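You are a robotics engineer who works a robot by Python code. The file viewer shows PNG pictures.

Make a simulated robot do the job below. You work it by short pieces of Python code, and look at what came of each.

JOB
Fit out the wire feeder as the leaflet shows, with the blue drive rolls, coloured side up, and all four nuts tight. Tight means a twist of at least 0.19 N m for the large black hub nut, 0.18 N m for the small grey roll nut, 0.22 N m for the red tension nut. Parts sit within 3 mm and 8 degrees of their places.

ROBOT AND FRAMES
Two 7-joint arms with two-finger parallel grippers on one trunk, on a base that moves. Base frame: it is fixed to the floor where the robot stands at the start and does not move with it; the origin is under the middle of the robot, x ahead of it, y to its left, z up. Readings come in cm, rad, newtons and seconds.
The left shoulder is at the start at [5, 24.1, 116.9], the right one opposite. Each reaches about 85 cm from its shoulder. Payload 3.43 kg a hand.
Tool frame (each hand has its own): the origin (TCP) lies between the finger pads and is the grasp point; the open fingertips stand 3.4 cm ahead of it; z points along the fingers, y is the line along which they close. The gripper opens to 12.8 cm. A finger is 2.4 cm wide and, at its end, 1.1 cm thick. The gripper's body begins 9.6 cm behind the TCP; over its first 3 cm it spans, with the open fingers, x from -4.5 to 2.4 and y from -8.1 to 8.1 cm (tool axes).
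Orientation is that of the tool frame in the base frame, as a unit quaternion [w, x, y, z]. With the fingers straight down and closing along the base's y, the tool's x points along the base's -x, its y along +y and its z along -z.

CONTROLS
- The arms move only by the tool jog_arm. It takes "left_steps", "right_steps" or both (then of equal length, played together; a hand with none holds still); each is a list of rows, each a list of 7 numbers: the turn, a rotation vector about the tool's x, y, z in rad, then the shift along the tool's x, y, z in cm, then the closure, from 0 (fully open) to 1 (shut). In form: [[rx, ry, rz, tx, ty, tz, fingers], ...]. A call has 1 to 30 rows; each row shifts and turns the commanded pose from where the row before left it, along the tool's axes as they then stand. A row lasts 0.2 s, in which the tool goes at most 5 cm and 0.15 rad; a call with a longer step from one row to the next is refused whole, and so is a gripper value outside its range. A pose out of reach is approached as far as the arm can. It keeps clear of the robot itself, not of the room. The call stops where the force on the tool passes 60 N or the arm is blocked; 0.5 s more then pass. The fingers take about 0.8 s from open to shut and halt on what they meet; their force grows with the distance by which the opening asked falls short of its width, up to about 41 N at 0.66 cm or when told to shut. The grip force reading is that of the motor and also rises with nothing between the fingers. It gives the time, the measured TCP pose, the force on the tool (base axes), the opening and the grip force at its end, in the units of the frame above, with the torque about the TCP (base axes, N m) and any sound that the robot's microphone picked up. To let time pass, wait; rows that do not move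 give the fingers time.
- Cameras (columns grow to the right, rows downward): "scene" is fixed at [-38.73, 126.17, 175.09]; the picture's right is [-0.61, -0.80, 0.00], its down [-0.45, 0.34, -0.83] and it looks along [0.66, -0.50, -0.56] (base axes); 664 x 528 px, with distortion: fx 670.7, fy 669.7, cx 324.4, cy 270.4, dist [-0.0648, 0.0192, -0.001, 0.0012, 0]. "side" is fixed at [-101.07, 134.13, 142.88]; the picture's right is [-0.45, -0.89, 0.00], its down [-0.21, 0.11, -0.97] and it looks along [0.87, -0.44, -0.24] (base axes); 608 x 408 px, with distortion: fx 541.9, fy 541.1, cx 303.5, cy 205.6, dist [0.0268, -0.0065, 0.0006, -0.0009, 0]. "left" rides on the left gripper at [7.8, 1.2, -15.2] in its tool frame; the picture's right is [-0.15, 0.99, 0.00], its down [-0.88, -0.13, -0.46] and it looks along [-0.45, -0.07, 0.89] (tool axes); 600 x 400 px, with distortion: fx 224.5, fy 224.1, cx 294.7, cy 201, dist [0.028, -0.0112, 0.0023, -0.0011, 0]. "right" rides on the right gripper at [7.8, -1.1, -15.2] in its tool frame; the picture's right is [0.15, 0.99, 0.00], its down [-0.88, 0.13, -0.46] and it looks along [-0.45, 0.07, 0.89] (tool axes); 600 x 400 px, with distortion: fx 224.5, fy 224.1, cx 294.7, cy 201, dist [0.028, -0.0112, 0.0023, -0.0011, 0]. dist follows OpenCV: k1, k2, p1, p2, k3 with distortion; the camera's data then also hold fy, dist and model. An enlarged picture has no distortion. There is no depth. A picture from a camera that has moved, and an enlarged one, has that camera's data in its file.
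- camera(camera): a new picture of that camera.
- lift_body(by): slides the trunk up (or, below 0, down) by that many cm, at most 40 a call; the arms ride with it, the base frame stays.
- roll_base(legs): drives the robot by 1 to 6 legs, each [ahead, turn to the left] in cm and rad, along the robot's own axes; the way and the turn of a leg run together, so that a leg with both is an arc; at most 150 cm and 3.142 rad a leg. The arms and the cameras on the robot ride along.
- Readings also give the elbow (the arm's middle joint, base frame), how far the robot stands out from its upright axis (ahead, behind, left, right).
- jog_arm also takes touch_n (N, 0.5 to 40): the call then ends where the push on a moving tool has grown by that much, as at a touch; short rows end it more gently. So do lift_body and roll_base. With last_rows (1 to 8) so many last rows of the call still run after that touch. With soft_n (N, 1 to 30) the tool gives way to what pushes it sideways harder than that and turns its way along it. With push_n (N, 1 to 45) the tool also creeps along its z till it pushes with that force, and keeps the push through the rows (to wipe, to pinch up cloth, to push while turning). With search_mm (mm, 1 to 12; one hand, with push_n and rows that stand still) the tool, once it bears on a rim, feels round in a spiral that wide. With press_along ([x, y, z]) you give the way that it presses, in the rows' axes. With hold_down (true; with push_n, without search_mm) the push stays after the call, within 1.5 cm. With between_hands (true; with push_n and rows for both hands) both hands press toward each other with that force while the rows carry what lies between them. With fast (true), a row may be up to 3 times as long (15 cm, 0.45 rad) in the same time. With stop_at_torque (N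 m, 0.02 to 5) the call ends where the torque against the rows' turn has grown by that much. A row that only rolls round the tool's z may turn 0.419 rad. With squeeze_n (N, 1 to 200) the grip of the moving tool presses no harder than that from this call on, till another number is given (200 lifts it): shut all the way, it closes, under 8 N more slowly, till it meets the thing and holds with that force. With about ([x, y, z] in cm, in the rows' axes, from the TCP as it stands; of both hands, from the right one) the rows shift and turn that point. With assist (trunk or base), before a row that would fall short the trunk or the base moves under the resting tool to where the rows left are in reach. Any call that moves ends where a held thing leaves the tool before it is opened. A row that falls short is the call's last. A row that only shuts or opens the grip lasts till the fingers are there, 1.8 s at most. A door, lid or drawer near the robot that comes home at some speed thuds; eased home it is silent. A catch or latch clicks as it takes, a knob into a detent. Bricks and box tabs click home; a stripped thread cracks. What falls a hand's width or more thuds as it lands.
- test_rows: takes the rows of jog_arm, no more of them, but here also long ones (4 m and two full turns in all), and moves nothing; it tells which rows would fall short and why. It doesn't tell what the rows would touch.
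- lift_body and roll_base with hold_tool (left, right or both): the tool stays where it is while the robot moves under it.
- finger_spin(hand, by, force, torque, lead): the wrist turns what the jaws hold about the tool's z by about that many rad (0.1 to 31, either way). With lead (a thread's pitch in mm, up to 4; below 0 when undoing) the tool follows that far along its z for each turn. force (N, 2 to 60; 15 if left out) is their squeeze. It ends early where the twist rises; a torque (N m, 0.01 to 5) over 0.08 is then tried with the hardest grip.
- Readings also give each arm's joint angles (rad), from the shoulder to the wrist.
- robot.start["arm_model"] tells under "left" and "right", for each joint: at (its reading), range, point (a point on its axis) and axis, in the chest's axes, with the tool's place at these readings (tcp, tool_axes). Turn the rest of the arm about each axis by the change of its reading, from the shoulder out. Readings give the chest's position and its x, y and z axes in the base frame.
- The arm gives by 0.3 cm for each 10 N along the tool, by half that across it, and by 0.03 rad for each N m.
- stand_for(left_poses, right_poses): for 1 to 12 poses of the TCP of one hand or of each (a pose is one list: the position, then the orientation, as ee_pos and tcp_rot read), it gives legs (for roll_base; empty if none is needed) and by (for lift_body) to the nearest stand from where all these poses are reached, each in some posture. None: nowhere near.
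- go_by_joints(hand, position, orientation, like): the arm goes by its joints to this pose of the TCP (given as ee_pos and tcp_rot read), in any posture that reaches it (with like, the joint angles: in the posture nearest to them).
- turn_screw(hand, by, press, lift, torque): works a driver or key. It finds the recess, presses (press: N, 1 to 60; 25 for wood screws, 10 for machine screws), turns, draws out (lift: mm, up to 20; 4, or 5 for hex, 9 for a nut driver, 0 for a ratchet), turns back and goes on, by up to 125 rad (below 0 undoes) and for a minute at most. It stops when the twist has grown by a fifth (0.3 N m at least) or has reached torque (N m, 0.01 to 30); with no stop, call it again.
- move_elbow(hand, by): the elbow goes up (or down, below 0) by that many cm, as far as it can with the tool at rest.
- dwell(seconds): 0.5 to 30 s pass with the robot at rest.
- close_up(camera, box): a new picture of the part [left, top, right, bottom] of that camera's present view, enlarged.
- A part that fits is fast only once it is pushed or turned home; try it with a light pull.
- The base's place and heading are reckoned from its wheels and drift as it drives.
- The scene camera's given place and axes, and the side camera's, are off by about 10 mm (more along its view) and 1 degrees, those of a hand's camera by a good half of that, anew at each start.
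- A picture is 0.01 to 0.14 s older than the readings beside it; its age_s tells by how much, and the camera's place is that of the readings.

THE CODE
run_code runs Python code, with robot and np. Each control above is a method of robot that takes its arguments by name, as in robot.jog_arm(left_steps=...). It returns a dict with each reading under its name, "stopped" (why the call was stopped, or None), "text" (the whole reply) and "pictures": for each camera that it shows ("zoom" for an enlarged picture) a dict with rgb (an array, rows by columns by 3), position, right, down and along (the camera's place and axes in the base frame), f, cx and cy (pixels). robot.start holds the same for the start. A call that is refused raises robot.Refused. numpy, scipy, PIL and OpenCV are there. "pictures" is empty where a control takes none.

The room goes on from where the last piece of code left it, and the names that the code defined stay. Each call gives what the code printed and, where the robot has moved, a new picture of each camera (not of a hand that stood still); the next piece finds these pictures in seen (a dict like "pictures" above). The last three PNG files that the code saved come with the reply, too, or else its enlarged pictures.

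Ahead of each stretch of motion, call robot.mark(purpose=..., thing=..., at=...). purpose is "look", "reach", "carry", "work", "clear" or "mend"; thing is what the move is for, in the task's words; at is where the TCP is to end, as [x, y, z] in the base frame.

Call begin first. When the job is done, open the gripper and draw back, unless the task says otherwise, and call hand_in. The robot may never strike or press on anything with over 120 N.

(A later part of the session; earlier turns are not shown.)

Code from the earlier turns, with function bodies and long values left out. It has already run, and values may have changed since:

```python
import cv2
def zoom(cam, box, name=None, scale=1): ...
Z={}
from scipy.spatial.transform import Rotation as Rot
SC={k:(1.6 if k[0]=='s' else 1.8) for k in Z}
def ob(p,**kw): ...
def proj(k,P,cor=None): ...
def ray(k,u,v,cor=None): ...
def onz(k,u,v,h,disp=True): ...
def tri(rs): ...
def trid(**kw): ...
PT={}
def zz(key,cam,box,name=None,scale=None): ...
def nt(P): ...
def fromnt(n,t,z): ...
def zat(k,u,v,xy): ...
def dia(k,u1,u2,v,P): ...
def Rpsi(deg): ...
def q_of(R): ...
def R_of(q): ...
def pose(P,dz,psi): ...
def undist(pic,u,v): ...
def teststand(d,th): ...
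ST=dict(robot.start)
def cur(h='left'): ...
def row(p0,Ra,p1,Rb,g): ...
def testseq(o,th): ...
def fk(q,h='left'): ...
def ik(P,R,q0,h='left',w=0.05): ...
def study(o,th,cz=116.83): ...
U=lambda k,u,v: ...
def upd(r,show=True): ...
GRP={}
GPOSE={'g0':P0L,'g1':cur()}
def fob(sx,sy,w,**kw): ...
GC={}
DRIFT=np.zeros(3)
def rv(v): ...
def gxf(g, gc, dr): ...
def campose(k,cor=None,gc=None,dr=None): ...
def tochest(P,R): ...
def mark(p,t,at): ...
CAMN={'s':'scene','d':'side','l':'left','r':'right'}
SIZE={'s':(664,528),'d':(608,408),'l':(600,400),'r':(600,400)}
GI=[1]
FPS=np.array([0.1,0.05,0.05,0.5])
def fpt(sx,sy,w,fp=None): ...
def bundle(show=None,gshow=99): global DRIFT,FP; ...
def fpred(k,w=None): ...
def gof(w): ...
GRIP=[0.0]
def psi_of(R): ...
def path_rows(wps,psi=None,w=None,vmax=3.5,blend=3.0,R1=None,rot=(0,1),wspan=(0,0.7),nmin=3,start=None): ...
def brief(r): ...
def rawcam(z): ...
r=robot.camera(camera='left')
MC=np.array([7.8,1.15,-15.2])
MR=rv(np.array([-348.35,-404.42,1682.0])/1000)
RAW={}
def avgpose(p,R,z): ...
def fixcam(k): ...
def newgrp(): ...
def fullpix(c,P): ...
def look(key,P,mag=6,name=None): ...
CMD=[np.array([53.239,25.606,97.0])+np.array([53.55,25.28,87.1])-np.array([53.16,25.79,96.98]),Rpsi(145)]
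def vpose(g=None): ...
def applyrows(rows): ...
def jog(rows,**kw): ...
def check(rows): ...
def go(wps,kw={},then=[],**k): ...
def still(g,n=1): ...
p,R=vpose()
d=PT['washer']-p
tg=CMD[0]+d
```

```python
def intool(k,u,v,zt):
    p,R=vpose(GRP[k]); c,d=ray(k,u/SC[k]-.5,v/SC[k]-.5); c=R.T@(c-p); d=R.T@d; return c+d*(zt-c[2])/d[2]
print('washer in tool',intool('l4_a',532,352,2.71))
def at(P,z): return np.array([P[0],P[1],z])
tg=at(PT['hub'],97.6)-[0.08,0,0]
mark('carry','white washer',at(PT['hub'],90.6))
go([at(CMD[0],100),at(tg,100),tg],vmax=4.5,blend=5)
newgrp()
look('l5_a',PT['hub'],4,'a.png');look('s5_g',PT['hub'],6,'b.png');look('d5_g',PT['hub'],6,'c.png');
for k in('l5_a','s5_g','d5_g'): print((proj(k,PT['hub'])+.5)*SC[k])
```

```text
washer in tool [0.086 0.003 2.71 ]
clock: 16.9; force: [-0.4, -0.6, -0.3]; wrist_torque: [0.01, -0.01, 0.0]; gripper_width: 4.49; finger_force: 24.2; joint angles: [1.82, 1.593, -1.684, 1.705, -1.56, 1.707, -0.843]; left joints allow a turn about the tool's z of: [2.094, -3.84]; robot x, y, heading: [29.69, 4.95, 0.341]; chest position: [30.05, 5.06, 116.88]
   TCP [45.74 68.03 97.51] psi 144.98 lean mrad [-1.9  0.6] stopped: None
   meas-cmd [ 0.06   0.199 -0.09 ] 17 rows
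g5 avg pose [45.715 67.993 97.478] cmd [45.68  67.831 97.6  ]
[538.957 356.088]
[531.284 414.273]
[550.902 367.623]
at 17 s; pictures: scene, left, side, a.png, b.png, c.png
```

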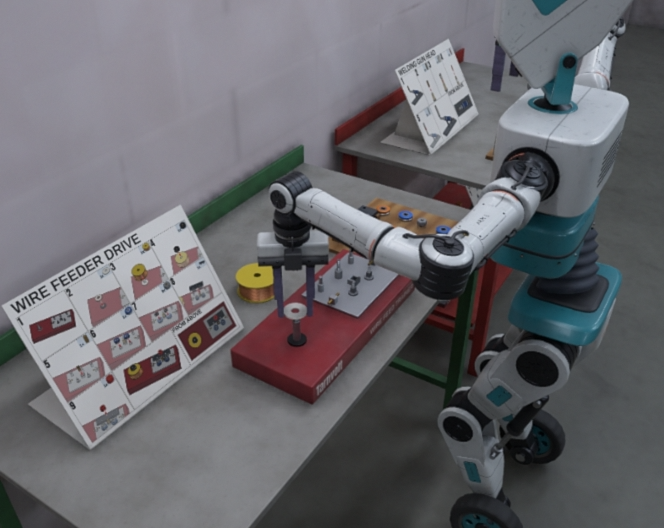

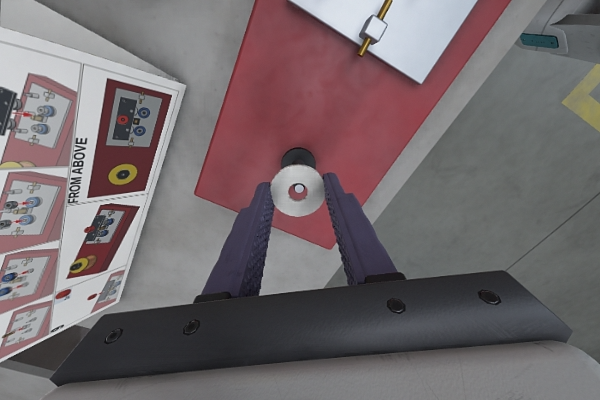

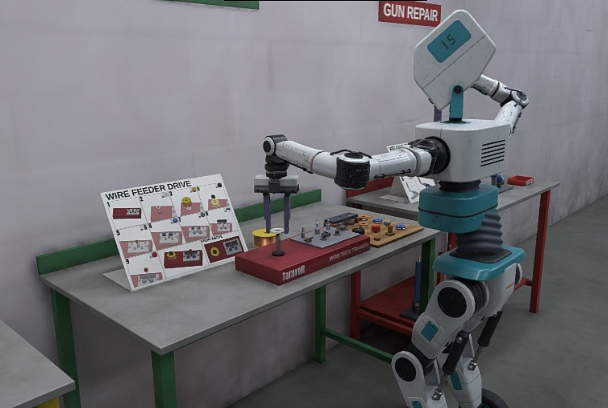

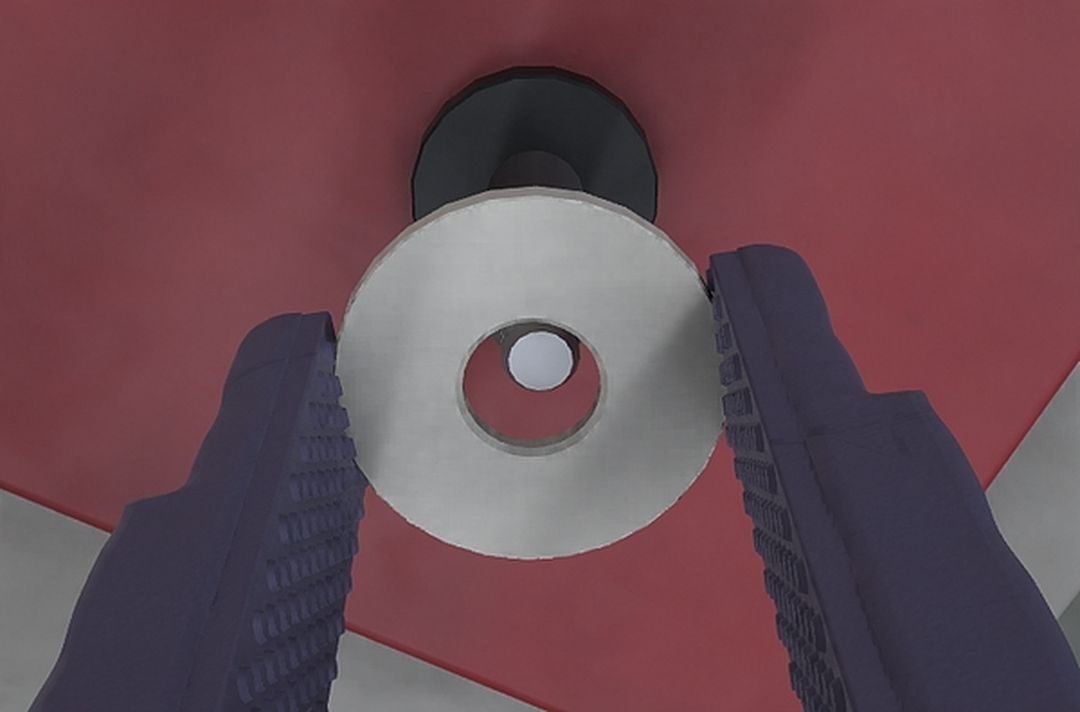

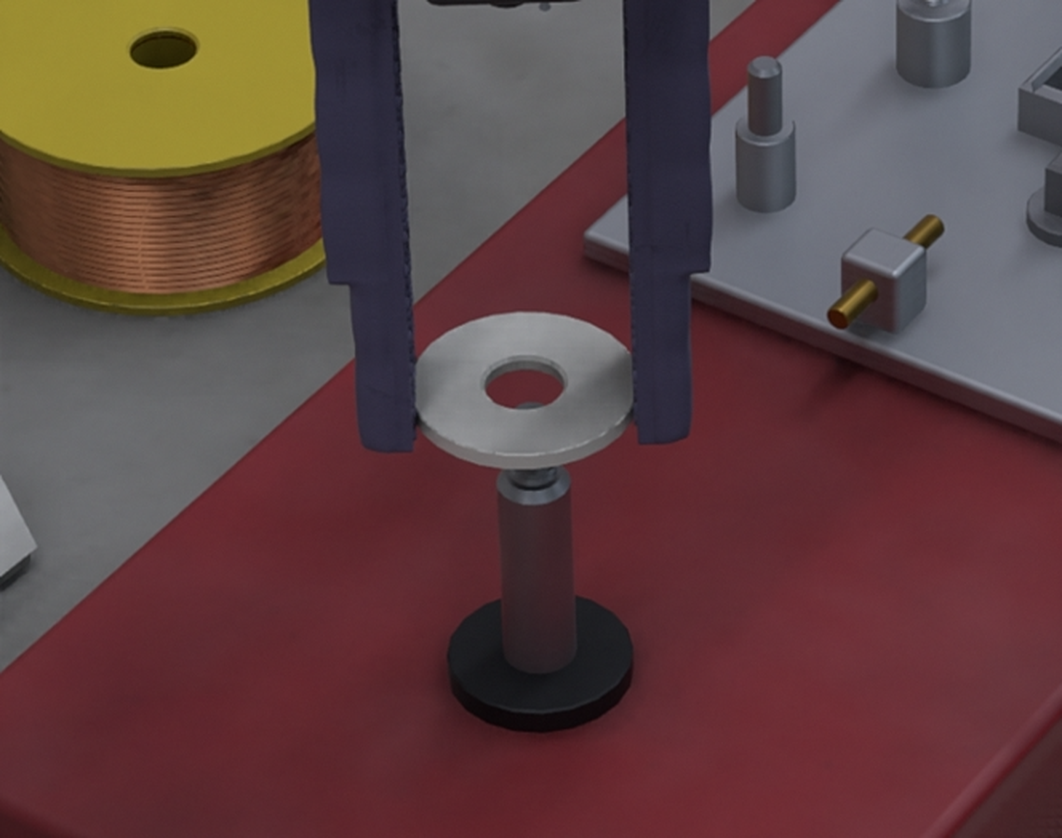

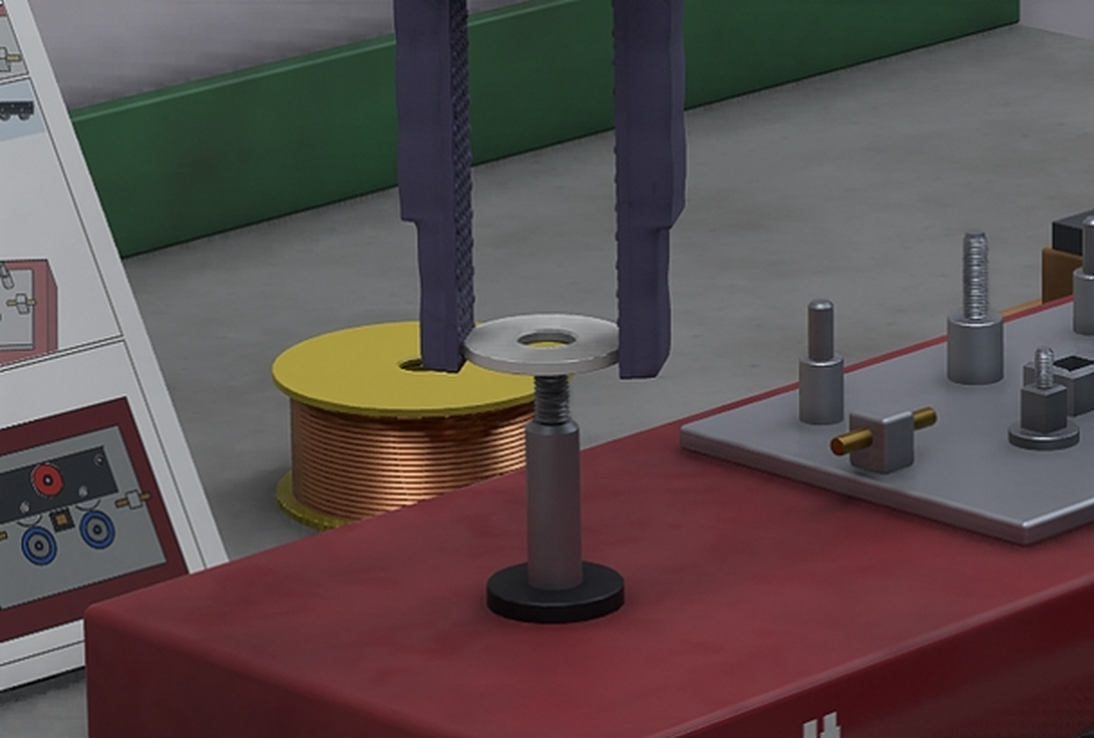

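```python
ob('hub',l5_a=(540,361)); ob('w5',l5_a=(532,387),s5_g=(524.5,382),d5_g=(546,339))
fob(-1,-1,4.49,s5_g=(413,451),d5_g=(457,372));fob(-1,1,4.49,s5_g=(639,444),d5_g=(620,378));fob(1,1,4.49,l5_a=(710,255));fob(1,-1,4.49,l5_a=(329,312))
bundle(['hub','w5'],2)
p,R=vpose(); print('hub-washer',PT['hub']-PT['w5'],'in tool',R.T@(PT['w5']-p),'true-cmd',p-CMD[0])
zz('l5_leaf','left',[70,85,190,205],'a.png');zz('l5_leaf2','left',[45,195,165,280],'b.png');
```

```text
chi2 118.7 rms 0.56 drift [ 0.156 -0.122  0.003] finger [1.168 0.077 3.399 0.   ] [0.011 0.011 0.049 0.037]
s [-0.973  0.223  0.434] [ 0.441 -1.108 -1.9  ] sd [0.053 0.077 0.063] [0.206 0.139 0.226]
d [-0.237 -0.018  0.463] [ 0.854 -0.137  0.646] sd [0.057 0.088 0.053] [0.281 0.182 0.282]
l [ 0.124 -0.413  0.531] [-0.136 -0.407  0.325] sd [0.061 0.061 0.08 ] [0.025 0.048 0.06 ]
g3 [-1.045  0.053  0.053] [ 0.024  0.031 -0.035]
g5 [ 0.017 -0.027 -0.011] [ 0.031 -0.005  0.023]
hub [45.727 67.862 93.974] [65.927 48.476 93.974] [0.06  0.061 0.068]
w5 [45.825 67.931 94.806] [66.043 48.508 94.806] [0.062 0.062 0.069]
hub-washer [-0.098 -0.069 -0.832] in tool [0.107 0.    2.695] true-cmd [ 0.066  0.157 -0.099]
at 17 s; pictures: a.png, b.png
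```

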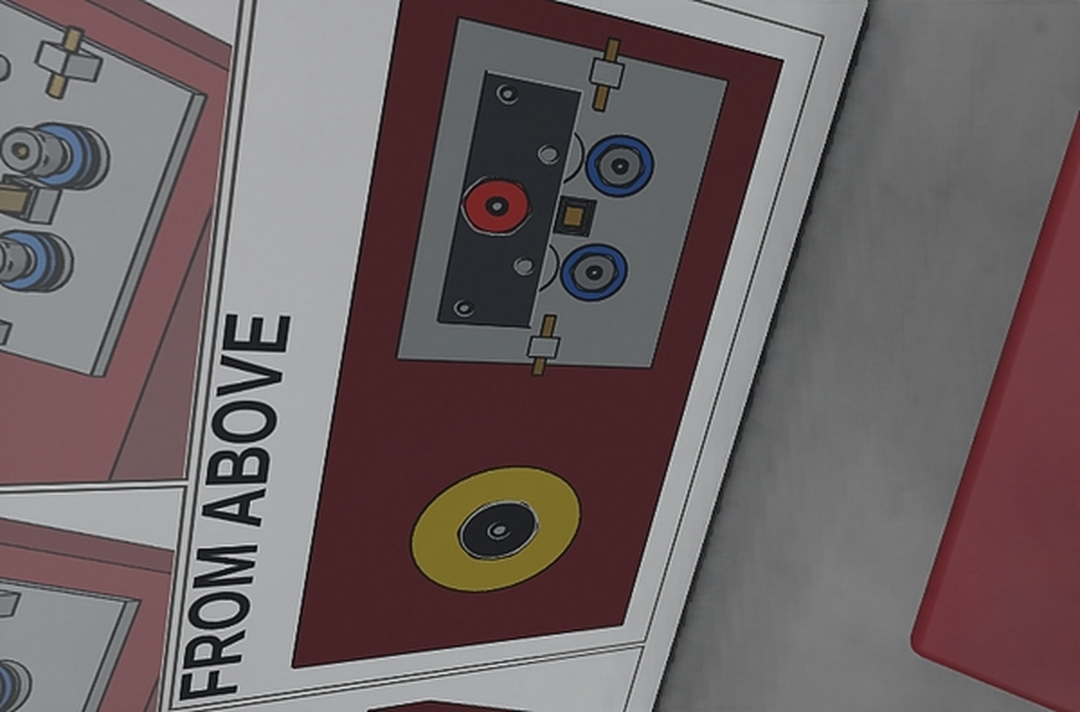

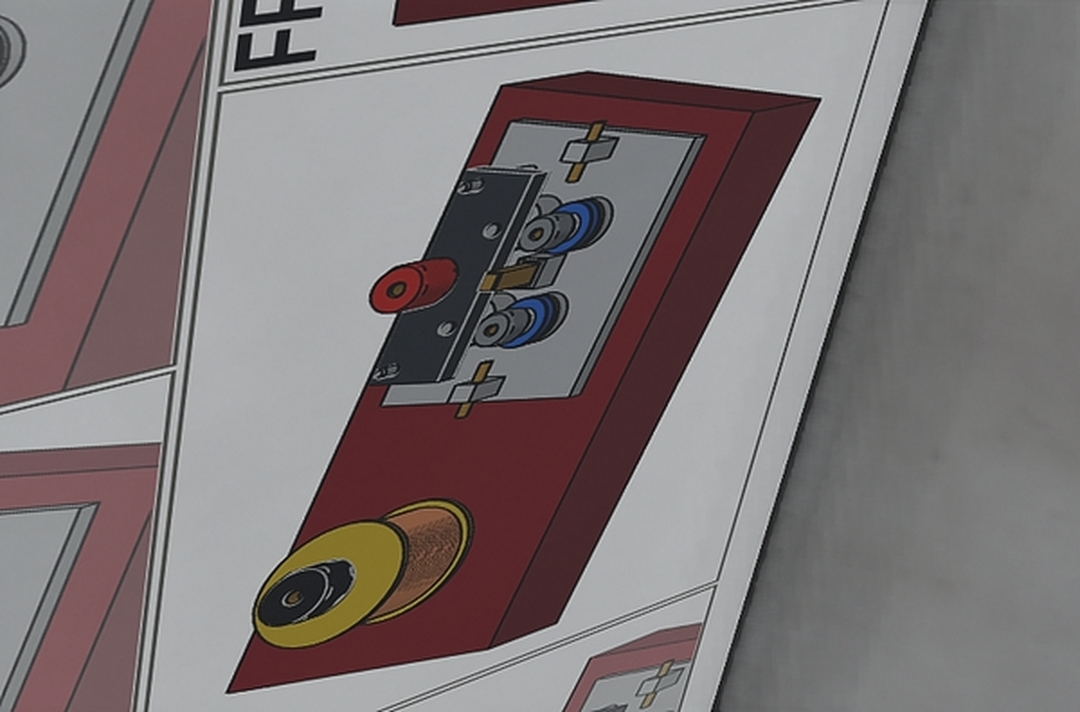

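```python
a=CMD[0]+[-0.098,-0.069,-1.0]
go([a,at(a,90.55)],vmax=0.8,blend=0.3,kw=dict(touch_n=4))
newgrp();p,R=vpose()
P=at(PT['hub'],88.5)
look('l6_a',P,4,'a.png');look('s6_g',P,6,'b.png');look('d6_g',P,6,'c.png');
```

```text
clock: 20.3; force: [0.1, 0.1, 1.5]; wrist_torque: [0.0, 0.02, 0.02]; gripper_width: 4.49; finger_force: 23.9; joint angles: [1.686, 1.6, -1.768, 1.716, -1.588, 1.492, -0.841]; left joints allow a turn about the tool's z of: [2.094, -3.84]; robot x, y, heading: [29.69, 4.95, 0.341]; chest position: [30.04, 5.04, 116.89]
   TCP [45.62 67.8  90.63] psi 144.98 lean mrad [-1.9  0.6] stopped: None
   meas-cmd [0.038 0.038 0.08 ] 12 rows
g6 avg pose [45.615 67.85  90.592] cmd [45.582 67.762 90.55 ]
at 20 s; pictures: scene, left, side, a.png, b.png, c.png
```

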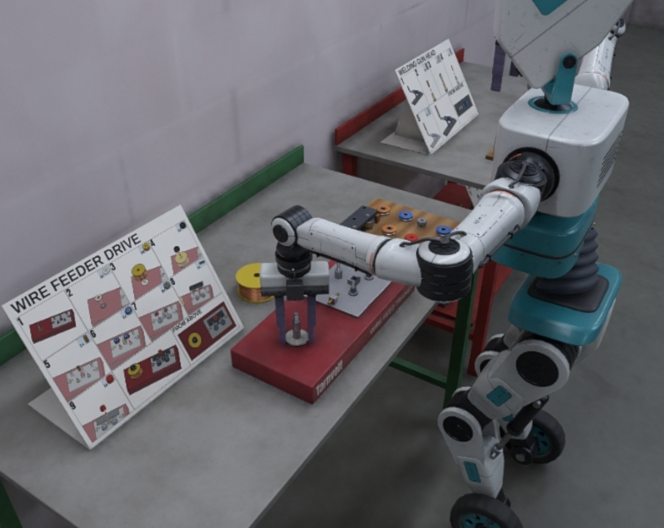

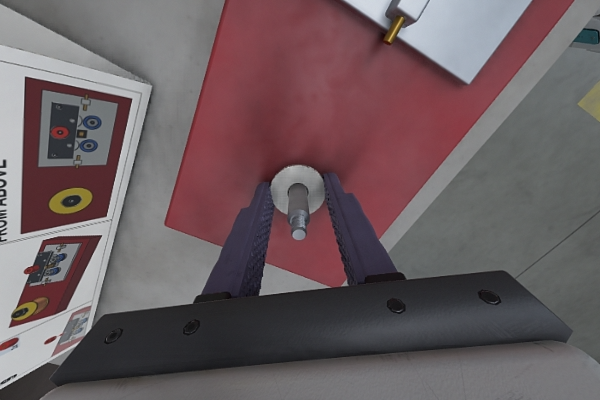

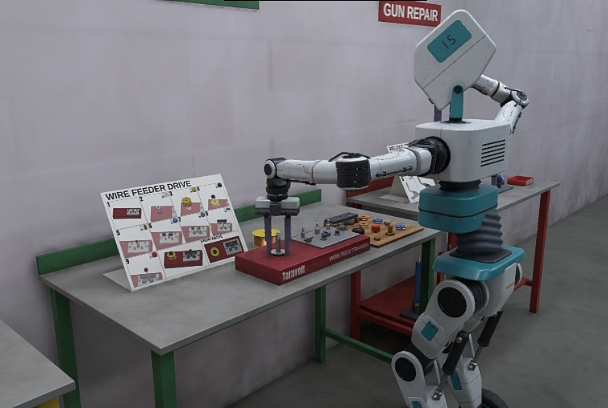

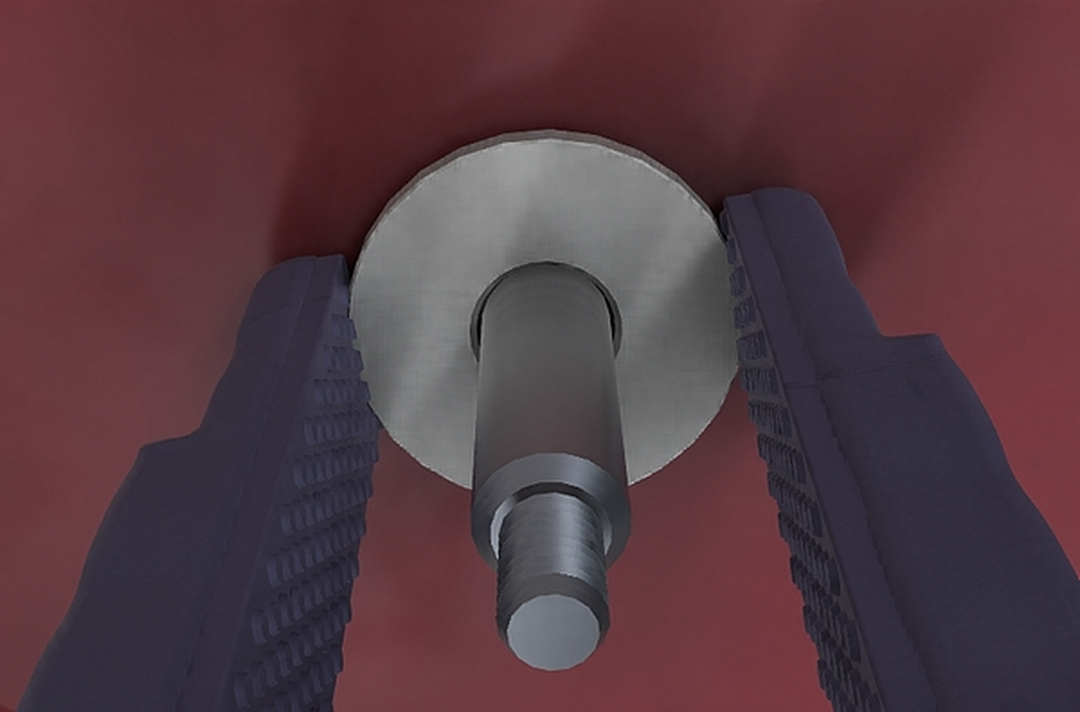

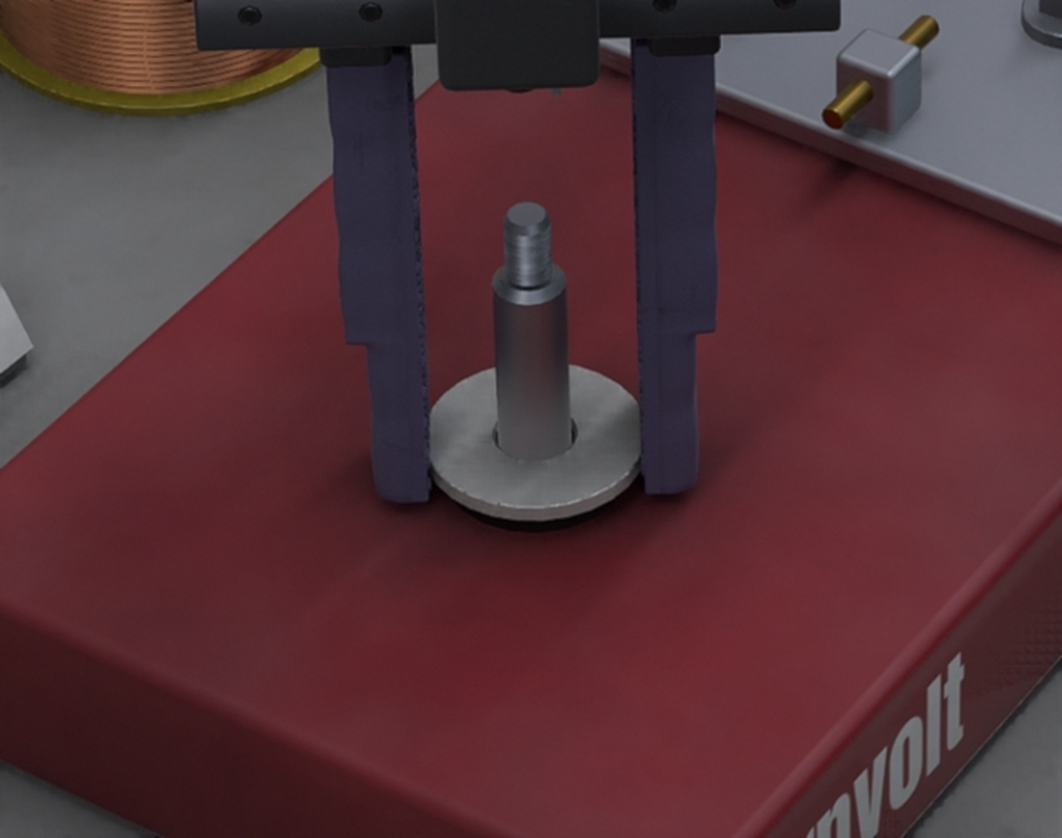

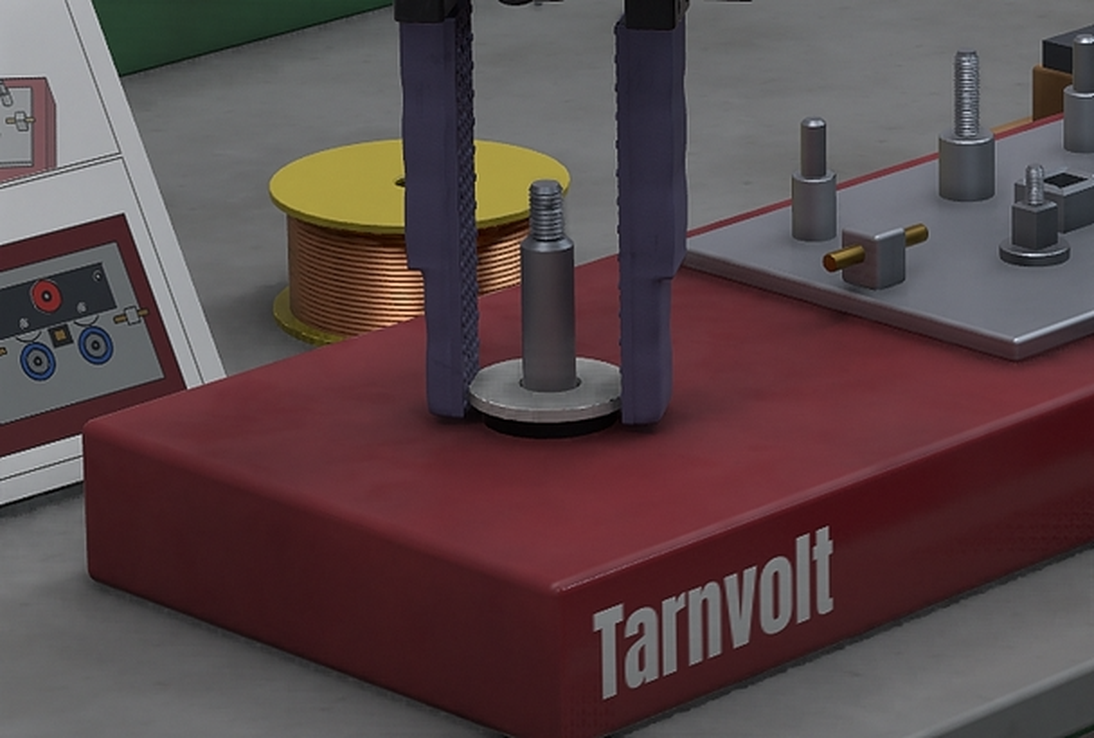

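```python
ob('hub',l6_a=(553.5,632))
mark('clear','white washer',at(CMD[0],99))
jog(still(gof(6.0),1))
tg=at(PT['spool'],86.6)-[0.06,0.1,0]
mark('reach','spool',tg)
go([at(CMD[0],100.5),at(tg,98),tg],w=12.8,wspan=(0.1,0.6),vmax=4.0,blend=2.5)
newgrp()
look('l7_a',PT['spool'],1.7,'a.png');look('s7_g',PT['spool'],6,'b.png');
for k in('l7_a','s7_g'): print((proj(k,PT['spool'])+.5)*SC[k])
fpred('s7_g')
```

```text
clock: 21.1; force: [0.0, 0.0, -0.5]; mean force: [-0.2, 0.02, 0.89]; wrist_torque: [0.0, 0.0, -0.02]; gripper_width: 5.98; finger_force: 0.1; joint angles: [1.686, 1.6, -1.77, 1.716, -1.588, 1.489, -0.84]; left joints allow a turn about the tool's z of: [2.094, -3.84]; robot x, y, heading: [29.69, 4.95, 0.341]; chest position: [30.04, 5.05, 116.88]
   TCP [45.76 67.85 90.6 ] psi 144.98 lean mrad [-1.9  0.6] stopped: None
   meas-cmd [0.178 0.088 0.05 ] 1 rows
clock: 24.8; force: [0.9, -0.2, 0.1]; wrist_torque: [-0.01, -0.01, 0.0]; gripper_width: 12.6; finger_force: 0.0; joint angles: [1.518, 0.782, -1.721, 1.038, -1.504, 1.393, -0.702]; left joints allow a turn about the tool's z of: [2.269, -3.665]; robot x, y, heading: [29.68, 4.95, 0.341]; chest position: [30.03, 5.04, 116.9]
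   TCP [70.76 61.09 86.61] psi 145.09 lean mrad [-1.2 -3.8] stopped: None
   meas-cmd [ 0.093 -0.073  0.01 ] 16 rows
g7 avg pose [70.784 61.157 86.597] cmd [70.667 61.163 86.6  ]
[540.617 359.134]
[534.414 418.479]
s7_g 1 1 [802. 485.]
s7_g 1 -1 [291. 503.]
s7_g -1 1 [802. 540.]
s7_g -1 -1 [285. 558.]
at 25 s; pictures: scene, left, side, a.png, b.png
```

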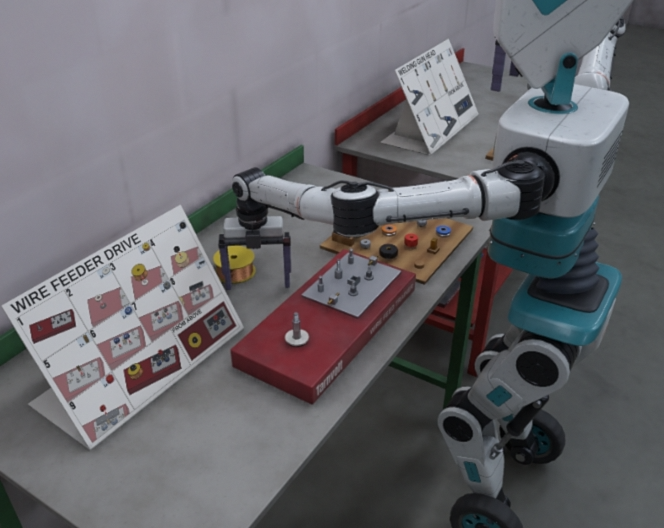

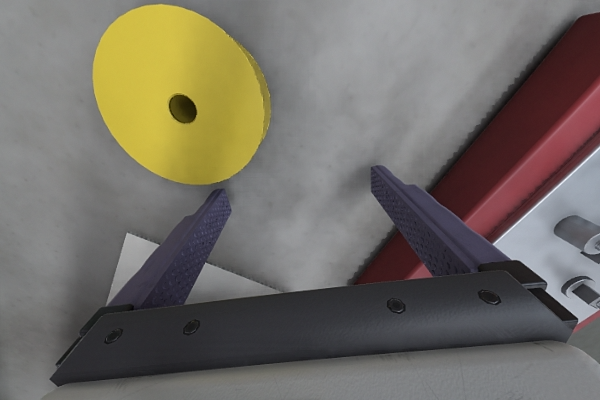

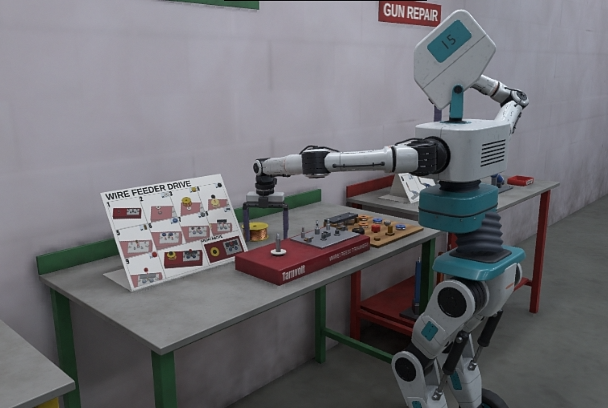

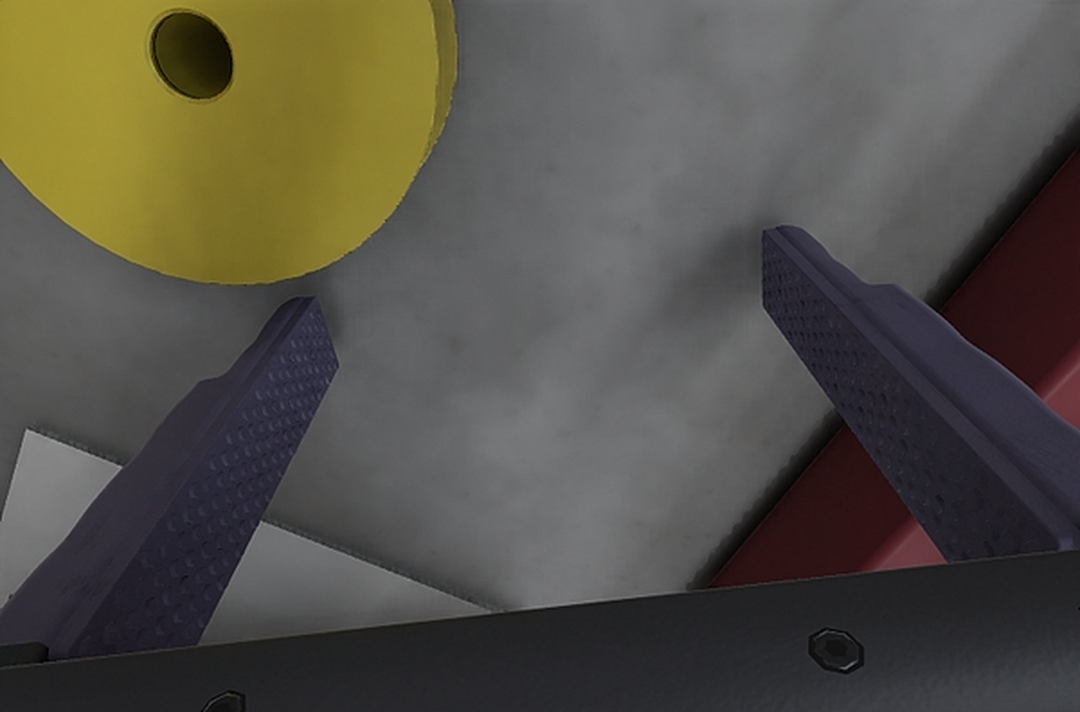

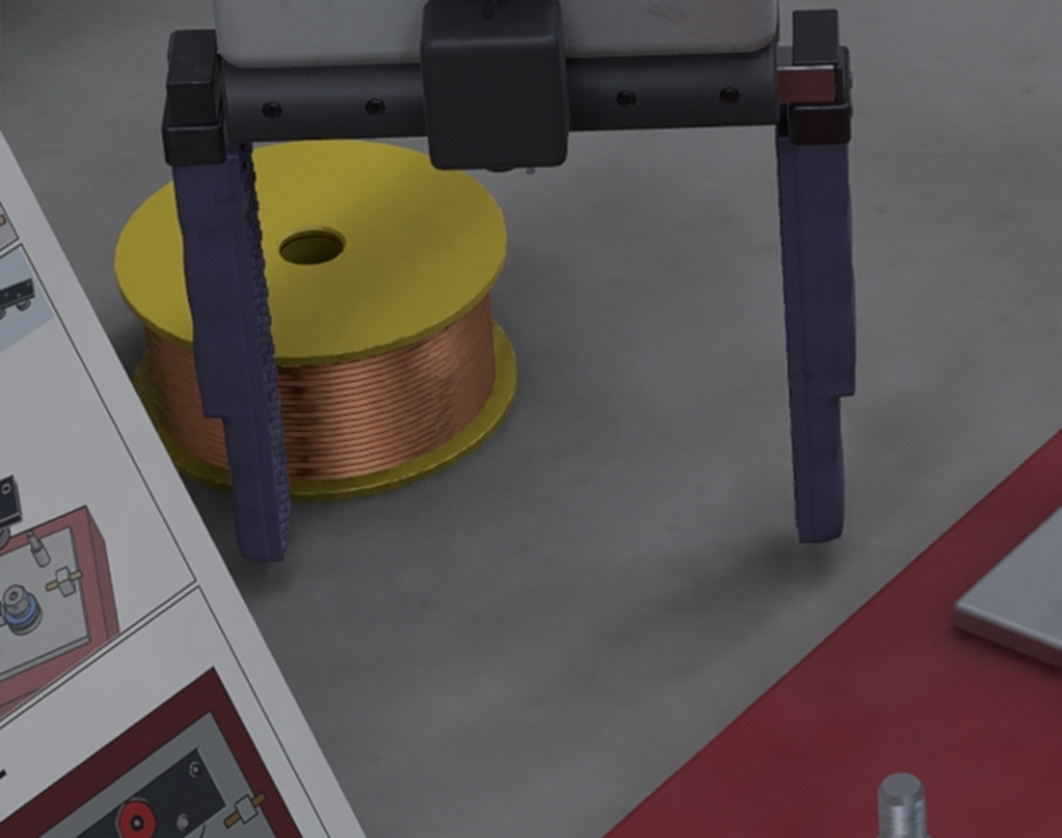

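```python
print(ST['text'])
SP=trid(l7_a=(191,55),s7_g=(313,245)); print(SP,nt(SP),SP-PT['spool'])
st=(np.array([45.582,67.762,90.55]),Rpsi(145)); g_=GRIP[0]; GRIP[0]=gof(6)
rows=path_rows([at(st[0],100.5),at(tg,98),tg],w=12.8,wspan=(0.1,0.6),vmax=4.0,blend=2.5,start=st); GRIP[0]=g_
p=st[0].copy()
for r_ in rows: p=p+st[1]@r_[3:6]; print(p,round(r_[6],2))
look('s7_all',PT['postM'],2.2,'a.png')
for n in ['hub','postM','shL','black','red','blue1','barL']: print(n,(proj('s7_all',PT[n])+.5)*1.6)
```

```text
clock: 24.8
left_ee_pos: [70.76, 61.09, 86.61]
left_tcp_rot: [0.002, 0.954, -0.3, 0.0]
left_force: [0.9, -0.2, 0.1]
left_wrist_torque: [-0.01, -0.01, 0.0]
left_gripper_width: 12.6
left_finger_force: 0.0
left_joint angles: [1.518, 0.782, -1.721, 1.038, -1.504, 1.393, -0.702]
left_elbow: [41.53, 56.46, 115.38]
right_ee_pos: [67.51, -16.22, 119.96]
right_tcp_rot: [0.0, -0.172, 0.985, 0.001]
right_force: [0.9, 0.3, -0.2]
right_wrist_torque: [0.05, 0.0, -0.03]
right_gripper_width: 12.8
right_finger_force: 0.1
right_joint angles: [2.861, 1.183, -2.082, 2.005, -0.846, 2.012, -2.276]
right_elbow: [56.95, -40.58, 129.34]
left joints allow a turn about the tool's z of: [2.269, -3.665]
trunk travel left (down, up): [-34.0, 6.1]
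robot x, y, heading: [29.68, 4.95, 0.341]
stands out: [64.7, 28.0, 50.8, 59.1]
chest position: [30.03, 5.04, 116.9]
chest axes: [[0.9407, 0.3393, 0.0002], [-0.3393, 0.9407, 0.0001], [-0.0001, -0.0002, 1.0]]
[80.721 61.517 86.373] [96.733 30.706 86.373] [ 9.994  0.254 -0.044]
[45.582 67.762 91.022] 0.53
[45.582 67.762 92.437] 0.53
[45.582 67.762 94.797] 0.53
[45.589 67.76  98.099] 0.46
[ 48.124  67.093 100.178] 0.37
[51.761 66.137 99.884] 0.28
[55.395 65.181 99.522] 0.19
[59.028 64.225 99.16 ] 0.11
[62.662 63.269 98.798] 0.02
[66.296 62.313 98.436] 0.0
[69.817 61.387 97.665] 0.0
[70.667 61.163 94.149] 0.0
[70.667 61.163 90.847] 0.0
[70.667 61.163 88.487] 0.0
[70.667 61.163 87.072] 0.0
[70.667 61.163 86.6  ] 0.0
hub [383.968 605.589]
postM [531.639 418.469]
shL [583.373 497.43 ]
black [705.63  379.202]
red [784.154 338.444]
blue1 [895.397 312.025]
barL [534.041 311.586]
at 25 s; pictures: a.png
```

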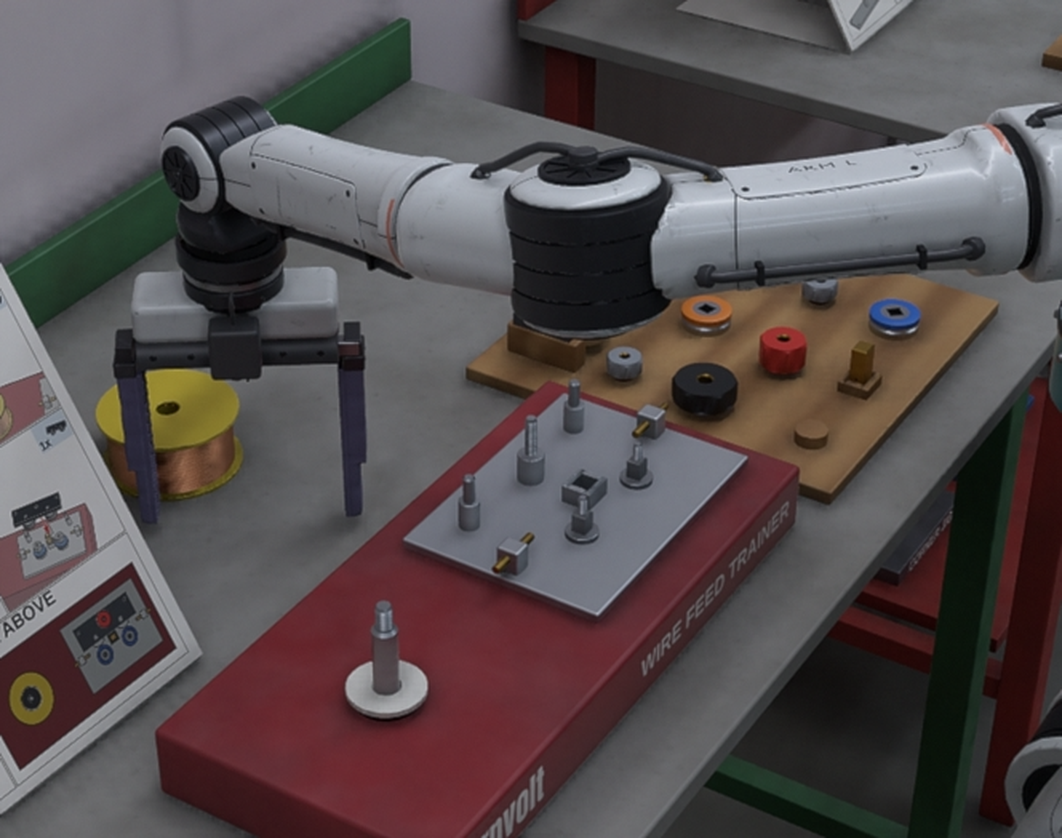

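```python
def Rlean(psi,deg): return Rpsi(psi)@rv([0,np.radians(deg),0])
RS=Rlean(199.7,17); print(RS[:,2], nt(RS[:,2]))
tg=at(SP,86.4)-[0.08,0,0]
rows=path_rows([fromnt(88.0,nt(tg)[1],86.8),tg],R1=RS,rot=(0,0.6),vmax=2.0,blend=2,start=tuple(CMD))
def sim(rows,start=None):
    p,R=start or tuple(CMD); out=[]
    for r_ in rows: p=p+R@np.array(r_[3:6]); R=R@rv(r_[:3]); out.append((p,R,r_[6]))
    return out
for p,R,g in sim(rows):
    c=[p+R@[x,y,z] for x in(-1.2,0,1.2) for y in(-7.9,-6.3,6.3,7.9) for z in(0,3.4)]
    print(nt(p),round(min(np.hypot(*(x-SP)[:2]) for x in c)-5,2),round(min(x[2] for x in c),1))
print(robot.test_rows(left_steps=rows)['text']); print(ik(*tochest(tg,RS),ST['left_joint angles']))
for psi in (145,170,199.7,235):
    RH=Rlean(psi,17); H=at(PT['hub'],99.5)
    rr=[row(*CMD,tg,RS,0),row(tg,RS,at(tg,92),RS,.3),row(at(tg,92),RS,fromnt(80,37,100),RS,.3),row(fromnt(80,37,100),RS,H,RH,.3),row(H,RH,at(H,92),RH,.3)]
    print(psi,robot.test_rows(left_steps=rr)['text'],ik(*tochest(H,RH),[1.7,1.6,-1.7,1.7,-1.5,1.7,0]))
```

```text
[ 0.275  0.099 -0.956] [ 0.292 -0.    -0.956]
[87.181 33.649 86.607] 1.81 83.2
[87.276 33.311 86.63 ] 1.75 83.1
[87.434 32.747 86.667] 1.65 83.1
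[87.683 31.968 86.717] 1.51 83.0
[88.314 31.292 86.741] 1.34 82.9
[89.175 30.929 86.73 ] 1.3 82.9
[90.099 30.775 86.7  ] 1.4 82.9
[91.035 30.733 86.66 ] 1.58 82.9
[91.972 30.733 86.616] 1.75 83.0
[92.909 30.733 86.573] 1.49 83.0
[93.846 30.733 86.53 ] 1.32 82.9
[94.784 30.733 86.487] 1.28 82.9
[95.604 30.733 86.449] 1.27 82.8
[96.189 30.733 86.422] 1.29 82.8
[96.541 30.733 86.405] 1.28 82.8
[96.658 30.733 86.4  ] 1.27 82.8
every row is in reach
(array([ 1.411,  0.652, -1.535,  0.898, -1.709,  1.157,  0.266]), np.float64(1.0912369458461452e-05))
145 every row is in reach (array([ 0.346,  1.944, -0.555,  1.627, -0.947,  1.251, -1.171]), np.float64(1.1090835688065681e-05))
170 every row is in reach (array([ 0.59 ,  1.949, -0.73 ,  1.765, -1.105,  1.169, -0.633]), np.float64(8.540695930037145e-06))
199.7 every row is in reach (array([ 0.694,  1.962, -0.787,  1.905, -1.319,  1.129,  0.051]), np.float64(1.3959815461817016e-05))
235 every row is in reach (array([ 0.507,  1.975, -0.61 ,  1.993, -1.5  ,  1.169,  0.857]), np.float64(1.791543576246113e-05))
at 25 s; pictures: scene, side
```

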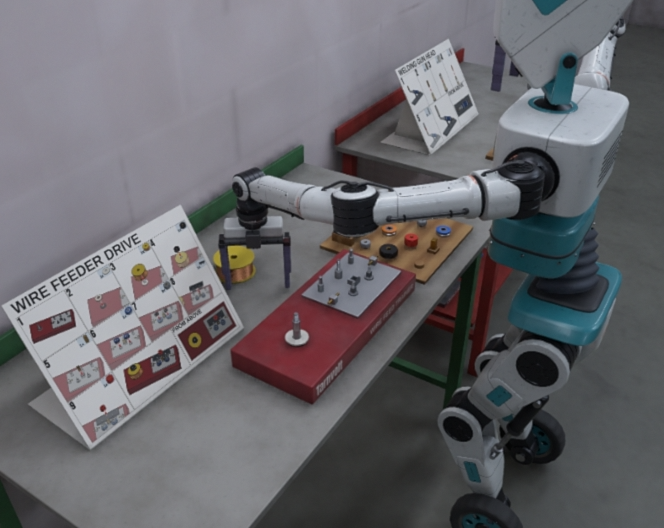

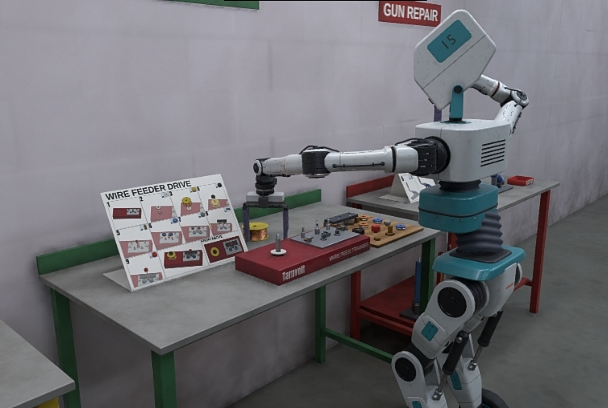

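```python
mark('mend','spool',tg)
jog(rows)
newgrp()
look('l8_a',SP,2.2,'a.png');look('d8_g',SP,6,'b.png');look('s8_g',SP,6,'c.png');
for k in('l8_a','d8_g','s8_g'): print((proj(k,SP)+.5)*SC[k])
```

```text
clock: 28.3; force: [0.0, 0.1, 0.7]; wrist_torque: [-0.02, -0.01, 0.03]; gripper_width: 12.6; finger_force: 0.1; joint angles: [1.463, 0.648, -1.655, 0.89, -1.618, 1.112, 0.264]; left joints allow a turn about the tool's z of: [3.142, -2.618]; robot x, y, heading: [29.68, 4.95, 0.341]; chest position: [30.04, 5.06, 116.9]
   TCP [80.62 61.55 86.45] psi 199.73 lean mrad [276.9  94.2] stopped: None
   meas-cmd [-0.021  0.033  0.05 ] 16 rows
g8 avg pose [80.679 61.542 86.337] cmd [80.641 61.517 86.4  ]
[541.13  358.617]
[547.607 367.199]
[531.826 416.379]
at 28 s; pictures: scene, left, side, a.png, b.png, c.png
```

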